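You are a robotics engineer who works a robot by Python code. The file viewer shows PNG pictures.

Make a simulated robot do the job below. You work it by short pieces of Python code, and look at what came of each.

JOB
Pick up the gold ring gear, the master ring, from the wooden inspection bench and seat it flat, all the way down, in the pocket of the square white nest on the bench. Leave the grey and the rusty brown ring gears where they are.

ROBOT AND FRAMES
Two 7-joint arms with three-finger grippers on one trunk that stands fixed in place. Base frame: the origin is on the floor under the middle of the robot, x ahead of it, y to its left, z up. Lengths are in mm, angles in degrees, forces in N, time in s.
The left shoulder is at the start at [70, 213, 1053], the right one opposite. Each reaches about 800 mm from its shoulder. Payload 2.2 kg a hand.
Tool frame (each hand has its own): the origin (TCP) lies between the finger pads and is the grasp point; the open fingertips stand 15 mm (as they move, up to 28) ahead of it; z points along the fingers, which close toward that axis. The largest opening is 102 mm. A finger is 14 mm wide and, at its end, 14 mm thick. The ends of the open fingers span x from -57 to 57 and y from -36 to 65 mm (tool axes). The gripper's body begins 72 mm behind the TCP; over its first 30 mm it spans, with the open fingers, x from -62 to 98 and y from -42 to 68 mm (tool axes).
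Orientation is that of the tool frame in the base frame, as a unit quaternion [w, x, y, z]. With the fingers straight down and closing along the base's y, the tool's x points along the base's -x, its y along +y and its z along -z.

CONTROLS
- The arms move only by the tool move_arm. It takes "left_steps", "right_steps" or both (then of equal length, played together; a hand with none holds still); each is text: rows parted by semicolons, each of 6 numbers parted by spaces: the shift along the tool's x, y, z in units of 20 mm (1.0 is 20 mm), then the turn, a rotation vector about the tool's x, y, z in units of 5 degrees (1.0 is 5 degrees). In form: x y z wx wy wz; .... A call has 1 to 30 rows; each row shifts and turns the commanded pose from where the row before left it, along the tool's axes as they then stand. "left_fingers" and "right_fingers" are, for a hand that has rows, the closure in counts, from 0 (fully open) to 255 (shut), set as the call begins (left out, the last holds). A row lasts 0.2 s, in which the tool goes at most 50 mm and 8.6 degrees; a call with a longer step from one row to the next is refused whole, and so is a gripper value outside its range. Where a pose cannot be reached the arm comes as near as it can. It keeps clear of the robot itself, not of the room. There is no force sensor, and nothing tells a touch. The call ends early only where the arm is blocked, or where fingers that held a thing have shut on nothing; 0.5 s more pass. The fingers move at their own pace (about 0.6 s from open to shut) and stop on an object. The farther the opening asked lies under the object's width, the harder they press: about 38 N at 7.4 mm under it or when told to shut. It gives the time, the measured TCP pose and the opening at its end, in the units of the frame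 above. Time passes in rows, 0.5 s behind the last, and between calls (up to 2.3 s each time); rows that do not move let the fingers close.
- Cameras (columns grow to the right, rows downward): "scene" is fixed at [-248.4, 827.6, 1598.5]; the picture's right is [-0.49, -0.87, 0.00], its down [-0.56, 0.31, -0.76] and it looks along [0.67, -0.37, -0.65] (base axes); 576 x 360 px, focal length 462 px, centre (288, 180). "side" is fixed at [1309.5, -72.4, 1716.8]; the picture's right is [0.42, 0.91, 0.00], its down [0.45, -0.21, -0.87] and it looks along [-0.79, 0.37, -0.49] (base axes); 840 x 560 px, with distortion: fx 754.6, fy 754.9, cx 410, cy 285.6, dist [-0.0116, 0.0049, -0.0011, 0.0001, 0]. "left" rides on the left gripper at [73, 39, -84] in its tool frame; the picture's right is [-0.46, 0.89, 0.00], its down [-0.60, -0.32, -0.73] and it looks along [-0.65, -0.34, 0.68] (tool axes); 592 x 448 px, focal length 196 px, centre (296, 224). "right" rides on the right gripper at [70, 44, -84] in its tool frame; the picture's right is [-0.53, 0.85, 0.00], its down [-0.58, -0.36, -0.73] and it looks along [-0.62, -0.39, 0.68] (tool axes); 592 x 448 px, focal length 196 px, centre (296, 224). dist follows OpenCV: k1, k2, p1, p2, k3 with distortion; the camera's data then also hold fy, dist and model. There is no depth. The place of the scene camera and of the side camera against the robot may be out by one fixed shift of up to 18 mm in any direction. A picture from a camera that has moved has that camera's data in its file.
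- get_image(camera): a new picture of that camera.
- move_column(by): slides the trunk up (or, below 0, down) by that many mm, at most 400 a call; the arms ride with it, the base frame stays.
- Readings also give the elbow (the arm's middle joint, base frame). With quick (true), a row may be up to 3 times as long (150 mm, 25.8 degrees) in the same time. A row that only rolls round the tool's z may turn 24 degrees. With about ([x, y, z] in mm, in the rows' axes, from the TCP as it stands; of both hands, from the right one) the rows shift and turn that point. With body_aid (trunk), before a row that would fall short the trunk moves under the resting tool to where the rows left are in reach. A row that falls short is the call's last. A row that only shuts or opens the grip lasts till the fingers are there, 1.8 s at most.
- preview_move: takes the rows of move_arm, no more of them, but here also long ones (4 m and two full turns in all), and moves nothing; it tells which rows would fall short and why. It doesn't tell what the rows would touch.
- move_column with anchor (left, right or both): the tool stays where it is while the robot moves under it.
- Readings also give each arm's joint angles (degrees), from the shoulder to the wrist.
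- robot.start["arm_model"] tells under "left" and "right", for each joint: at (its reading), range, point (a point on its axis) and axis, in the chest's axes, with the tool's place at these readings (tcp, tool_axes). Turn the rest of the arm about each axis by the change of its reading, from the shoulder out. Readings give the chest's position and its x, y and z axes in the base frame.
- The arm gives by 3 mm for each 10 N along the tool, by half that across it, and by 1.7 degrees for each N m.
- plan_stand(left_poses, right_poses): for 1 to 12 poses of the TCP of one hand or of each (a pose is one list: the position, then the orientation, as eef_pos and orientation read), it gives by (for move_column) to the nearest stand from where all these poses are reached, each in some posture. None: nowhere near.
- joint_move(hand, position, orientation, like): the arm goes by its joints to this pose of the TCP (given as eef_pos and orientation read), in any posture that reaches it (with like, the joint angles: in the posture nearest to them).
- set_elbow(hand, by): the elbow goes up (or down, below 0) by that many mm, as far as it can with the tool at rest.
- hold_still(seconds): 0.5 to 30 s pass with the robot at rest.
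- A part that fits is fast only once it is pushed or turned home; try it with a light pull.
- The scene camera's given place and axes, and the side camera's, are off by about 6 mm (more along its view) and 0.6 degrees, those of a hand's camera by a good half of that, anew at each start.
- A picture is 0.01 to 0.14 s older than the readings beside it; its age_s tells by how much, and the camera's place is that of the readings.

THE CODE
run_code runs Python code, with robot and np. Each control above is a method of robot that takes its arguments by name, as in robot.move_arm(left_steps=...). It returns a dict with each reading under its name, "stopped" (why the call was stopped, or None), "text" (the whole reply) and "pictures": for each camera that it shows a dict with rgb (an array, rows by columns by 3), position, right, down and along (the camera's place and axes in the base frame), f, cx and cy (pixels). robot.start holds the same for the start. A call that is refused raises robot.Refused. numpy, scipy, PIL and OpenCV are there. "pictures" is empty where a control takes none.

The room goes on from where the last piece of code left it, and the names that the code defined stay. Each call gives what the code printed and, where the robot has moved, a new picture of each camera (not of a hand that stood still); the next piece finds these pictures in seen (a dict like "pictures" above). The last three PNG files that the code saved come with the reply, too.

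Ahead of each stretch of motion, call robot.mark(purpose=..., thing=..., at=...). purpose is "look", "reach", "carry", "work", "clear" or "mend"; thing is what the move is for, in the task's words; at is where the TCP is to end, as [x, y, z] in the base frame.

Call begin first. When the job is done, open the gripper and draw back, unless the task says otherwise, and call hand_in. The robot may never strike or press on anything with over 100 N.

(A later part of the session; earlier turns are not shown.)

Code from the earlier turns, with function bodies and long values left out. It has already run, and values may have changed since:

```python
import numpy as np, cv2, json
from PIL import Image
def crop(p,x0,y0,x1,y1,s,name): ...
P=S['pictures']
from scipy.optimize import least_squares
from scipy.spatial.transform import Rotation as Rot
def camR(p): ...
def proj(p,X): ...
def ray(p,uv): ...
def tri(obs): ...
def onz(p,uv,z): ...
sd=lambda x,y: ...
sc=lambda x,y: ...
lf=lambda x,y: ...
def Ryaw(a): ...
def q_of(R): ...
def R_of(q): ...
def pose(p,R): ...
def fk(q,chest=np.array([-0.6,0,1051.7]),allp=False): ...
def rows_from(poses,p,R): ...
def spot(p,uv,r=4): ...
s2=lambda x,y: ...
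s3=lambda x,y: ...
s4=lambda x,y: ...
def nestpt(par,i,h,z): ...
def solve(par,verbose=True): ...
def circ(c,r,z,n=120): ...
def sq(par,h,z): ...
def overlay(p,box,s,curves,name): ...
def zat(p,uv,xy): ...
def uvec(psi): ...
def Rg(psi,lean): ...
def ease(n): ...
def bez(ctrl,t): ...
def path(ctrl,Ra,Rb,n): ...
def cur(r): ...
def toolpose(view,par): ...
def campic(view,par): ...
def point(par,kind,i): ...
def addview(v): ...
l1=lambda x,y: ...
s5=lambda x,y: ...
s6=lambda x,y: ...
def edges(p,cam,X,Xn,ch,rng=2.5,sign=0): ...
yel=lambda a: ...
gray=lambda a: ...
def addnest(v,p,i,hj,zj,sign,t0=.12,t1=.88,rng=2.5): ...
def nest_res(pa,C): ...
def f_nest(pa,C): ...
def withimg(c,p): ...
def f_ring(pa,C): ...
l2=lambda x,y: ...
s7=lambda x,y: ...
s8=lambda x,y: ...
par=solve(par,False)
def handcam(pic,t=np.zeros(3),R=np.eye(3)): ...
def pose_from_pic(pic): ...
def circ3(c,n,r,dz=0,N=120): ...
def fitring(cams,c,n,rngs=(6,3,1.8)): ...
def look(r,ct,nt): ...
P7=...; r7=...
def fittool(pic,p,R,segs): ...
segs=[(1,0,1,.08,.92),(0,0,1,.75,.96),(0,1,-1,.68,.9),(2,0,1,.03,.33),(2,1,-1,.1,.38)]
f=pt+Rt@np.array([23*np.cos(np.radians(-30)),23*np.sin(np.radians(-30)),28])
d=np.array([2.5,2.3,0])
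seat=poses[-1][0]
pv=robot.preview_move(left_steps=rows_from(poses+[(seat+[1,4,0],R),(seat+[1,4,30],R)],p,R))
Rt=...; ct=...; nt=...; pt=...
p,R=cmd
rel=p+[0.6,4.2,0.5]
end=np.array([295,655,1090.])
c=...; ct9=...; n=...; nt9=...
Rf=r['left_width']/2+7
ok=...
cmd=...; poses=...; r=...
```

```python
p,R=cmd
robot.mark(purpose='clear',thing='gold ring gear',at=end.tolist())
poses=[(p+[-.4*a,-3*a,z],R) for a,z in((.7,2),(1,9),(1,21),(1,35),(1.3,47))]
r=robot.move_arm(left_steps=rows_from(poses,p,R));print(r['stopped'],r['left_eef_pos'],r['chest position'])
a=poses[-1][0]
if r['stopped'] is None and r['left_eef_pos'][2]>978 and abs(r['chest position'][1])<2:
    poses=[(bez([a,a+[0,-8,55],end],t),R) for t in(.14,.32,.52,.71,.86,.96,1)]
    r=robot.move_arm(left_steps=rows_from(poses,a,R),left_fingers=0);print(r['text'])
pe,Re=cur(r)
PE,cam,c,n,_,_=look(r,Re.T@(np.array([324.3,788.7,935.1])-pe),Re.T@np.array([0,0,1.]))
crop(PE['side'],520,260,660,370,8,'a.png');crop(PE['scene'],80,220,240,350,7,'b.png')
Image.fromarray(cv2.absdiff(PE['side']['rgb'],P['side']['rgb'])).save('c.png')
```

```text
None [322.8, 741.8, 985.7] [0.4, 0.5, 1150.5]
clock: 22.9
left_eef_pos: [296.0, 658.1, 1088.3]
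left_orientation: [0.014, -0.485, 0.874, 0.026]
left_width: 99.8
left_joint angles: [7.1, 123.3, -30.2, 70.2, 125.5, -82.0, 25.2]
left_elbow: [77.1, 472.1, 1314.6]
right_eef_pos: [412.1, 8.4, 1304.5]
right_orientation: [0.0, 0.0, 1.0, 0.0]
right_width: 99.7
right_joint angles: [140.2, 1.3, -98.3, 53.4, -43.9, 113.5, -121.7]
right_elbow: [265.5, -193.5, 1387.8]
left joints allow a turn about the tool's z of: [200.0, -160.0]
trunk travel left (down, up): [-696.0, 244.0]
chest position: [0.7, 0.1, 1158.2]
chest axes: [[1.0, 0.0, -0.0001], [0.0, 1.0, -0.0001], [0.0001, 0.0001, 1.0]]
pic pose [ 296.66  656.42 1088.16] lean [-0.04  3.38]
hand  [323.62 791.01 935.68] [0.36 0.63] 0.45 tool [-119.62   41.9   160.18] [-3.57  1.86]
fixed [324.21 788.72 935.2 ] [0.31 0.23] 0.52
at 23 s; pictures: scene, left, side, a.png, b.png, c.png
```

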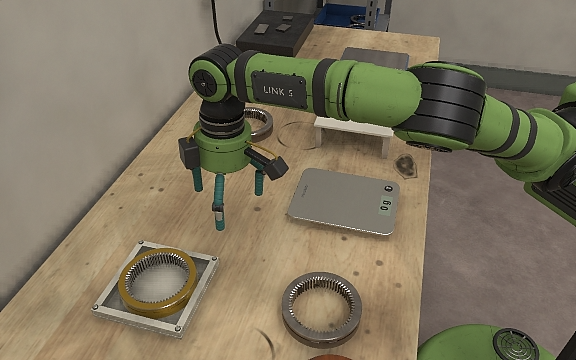

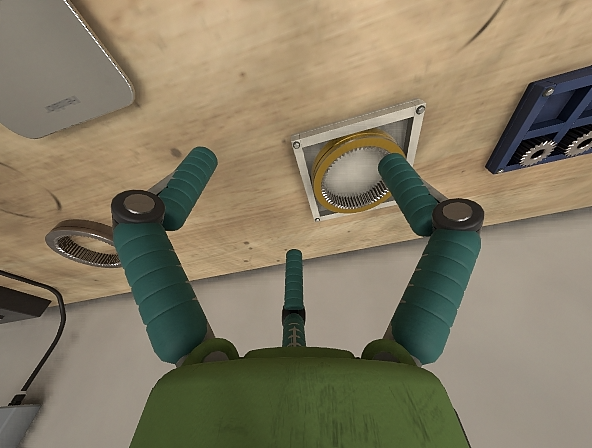

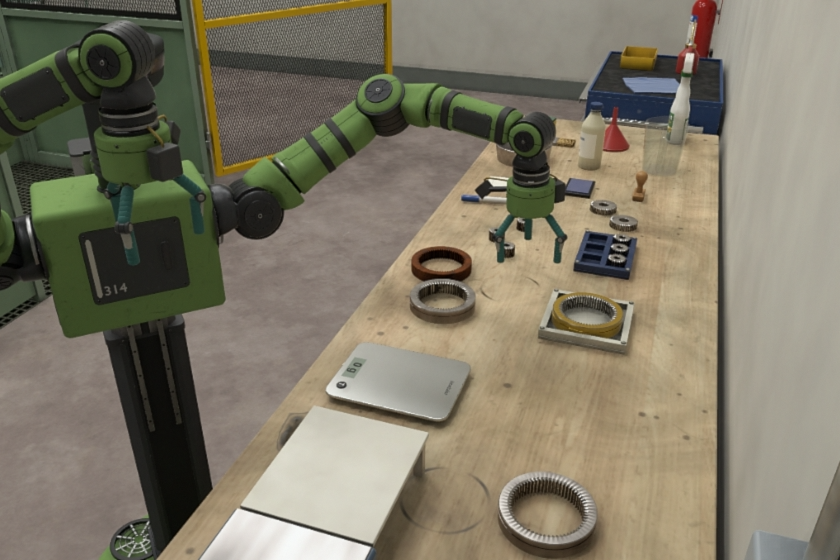

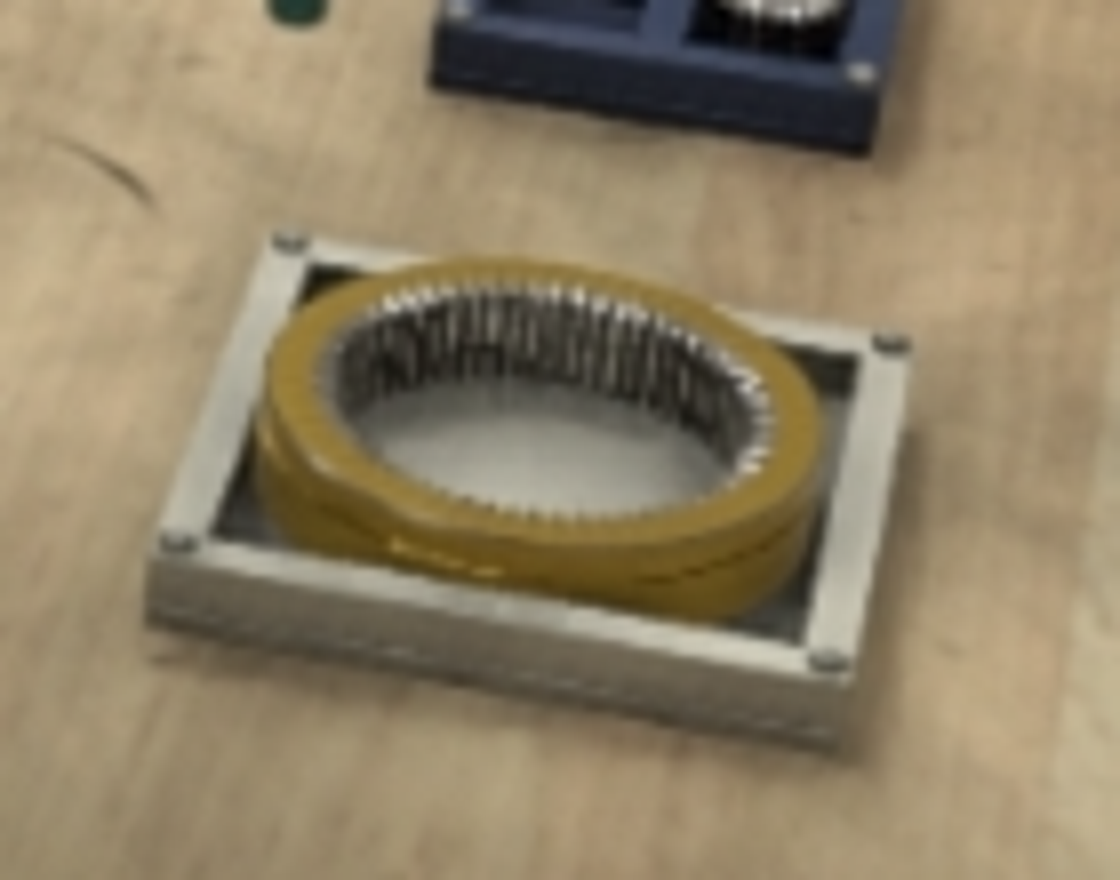

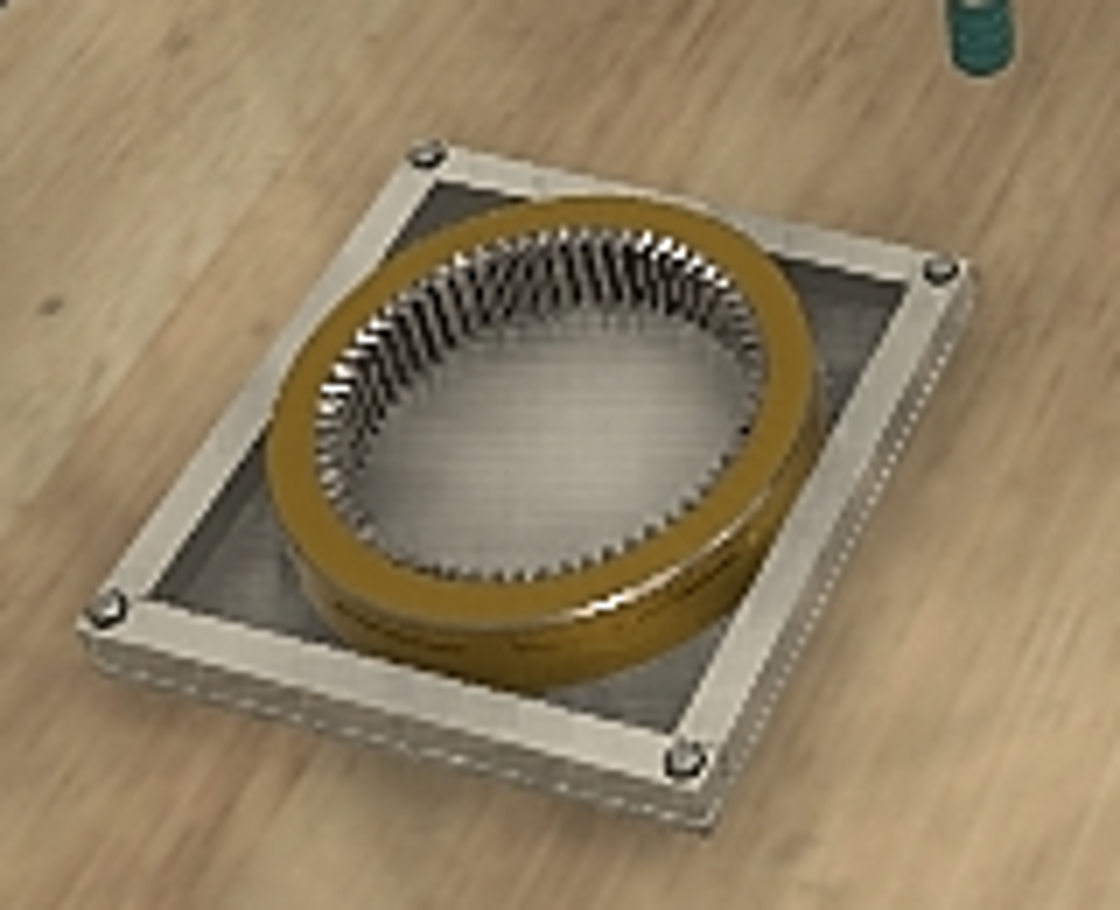

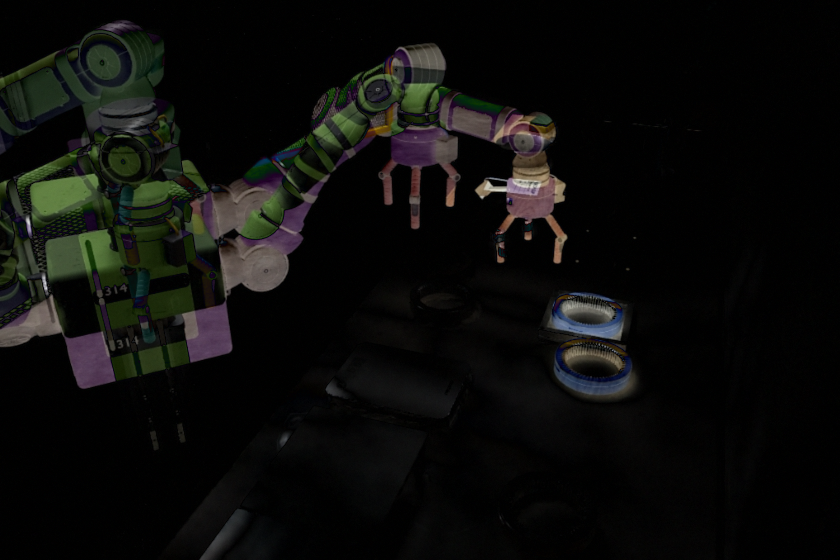

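Request:
hand_in()

```text
Handed in.
```

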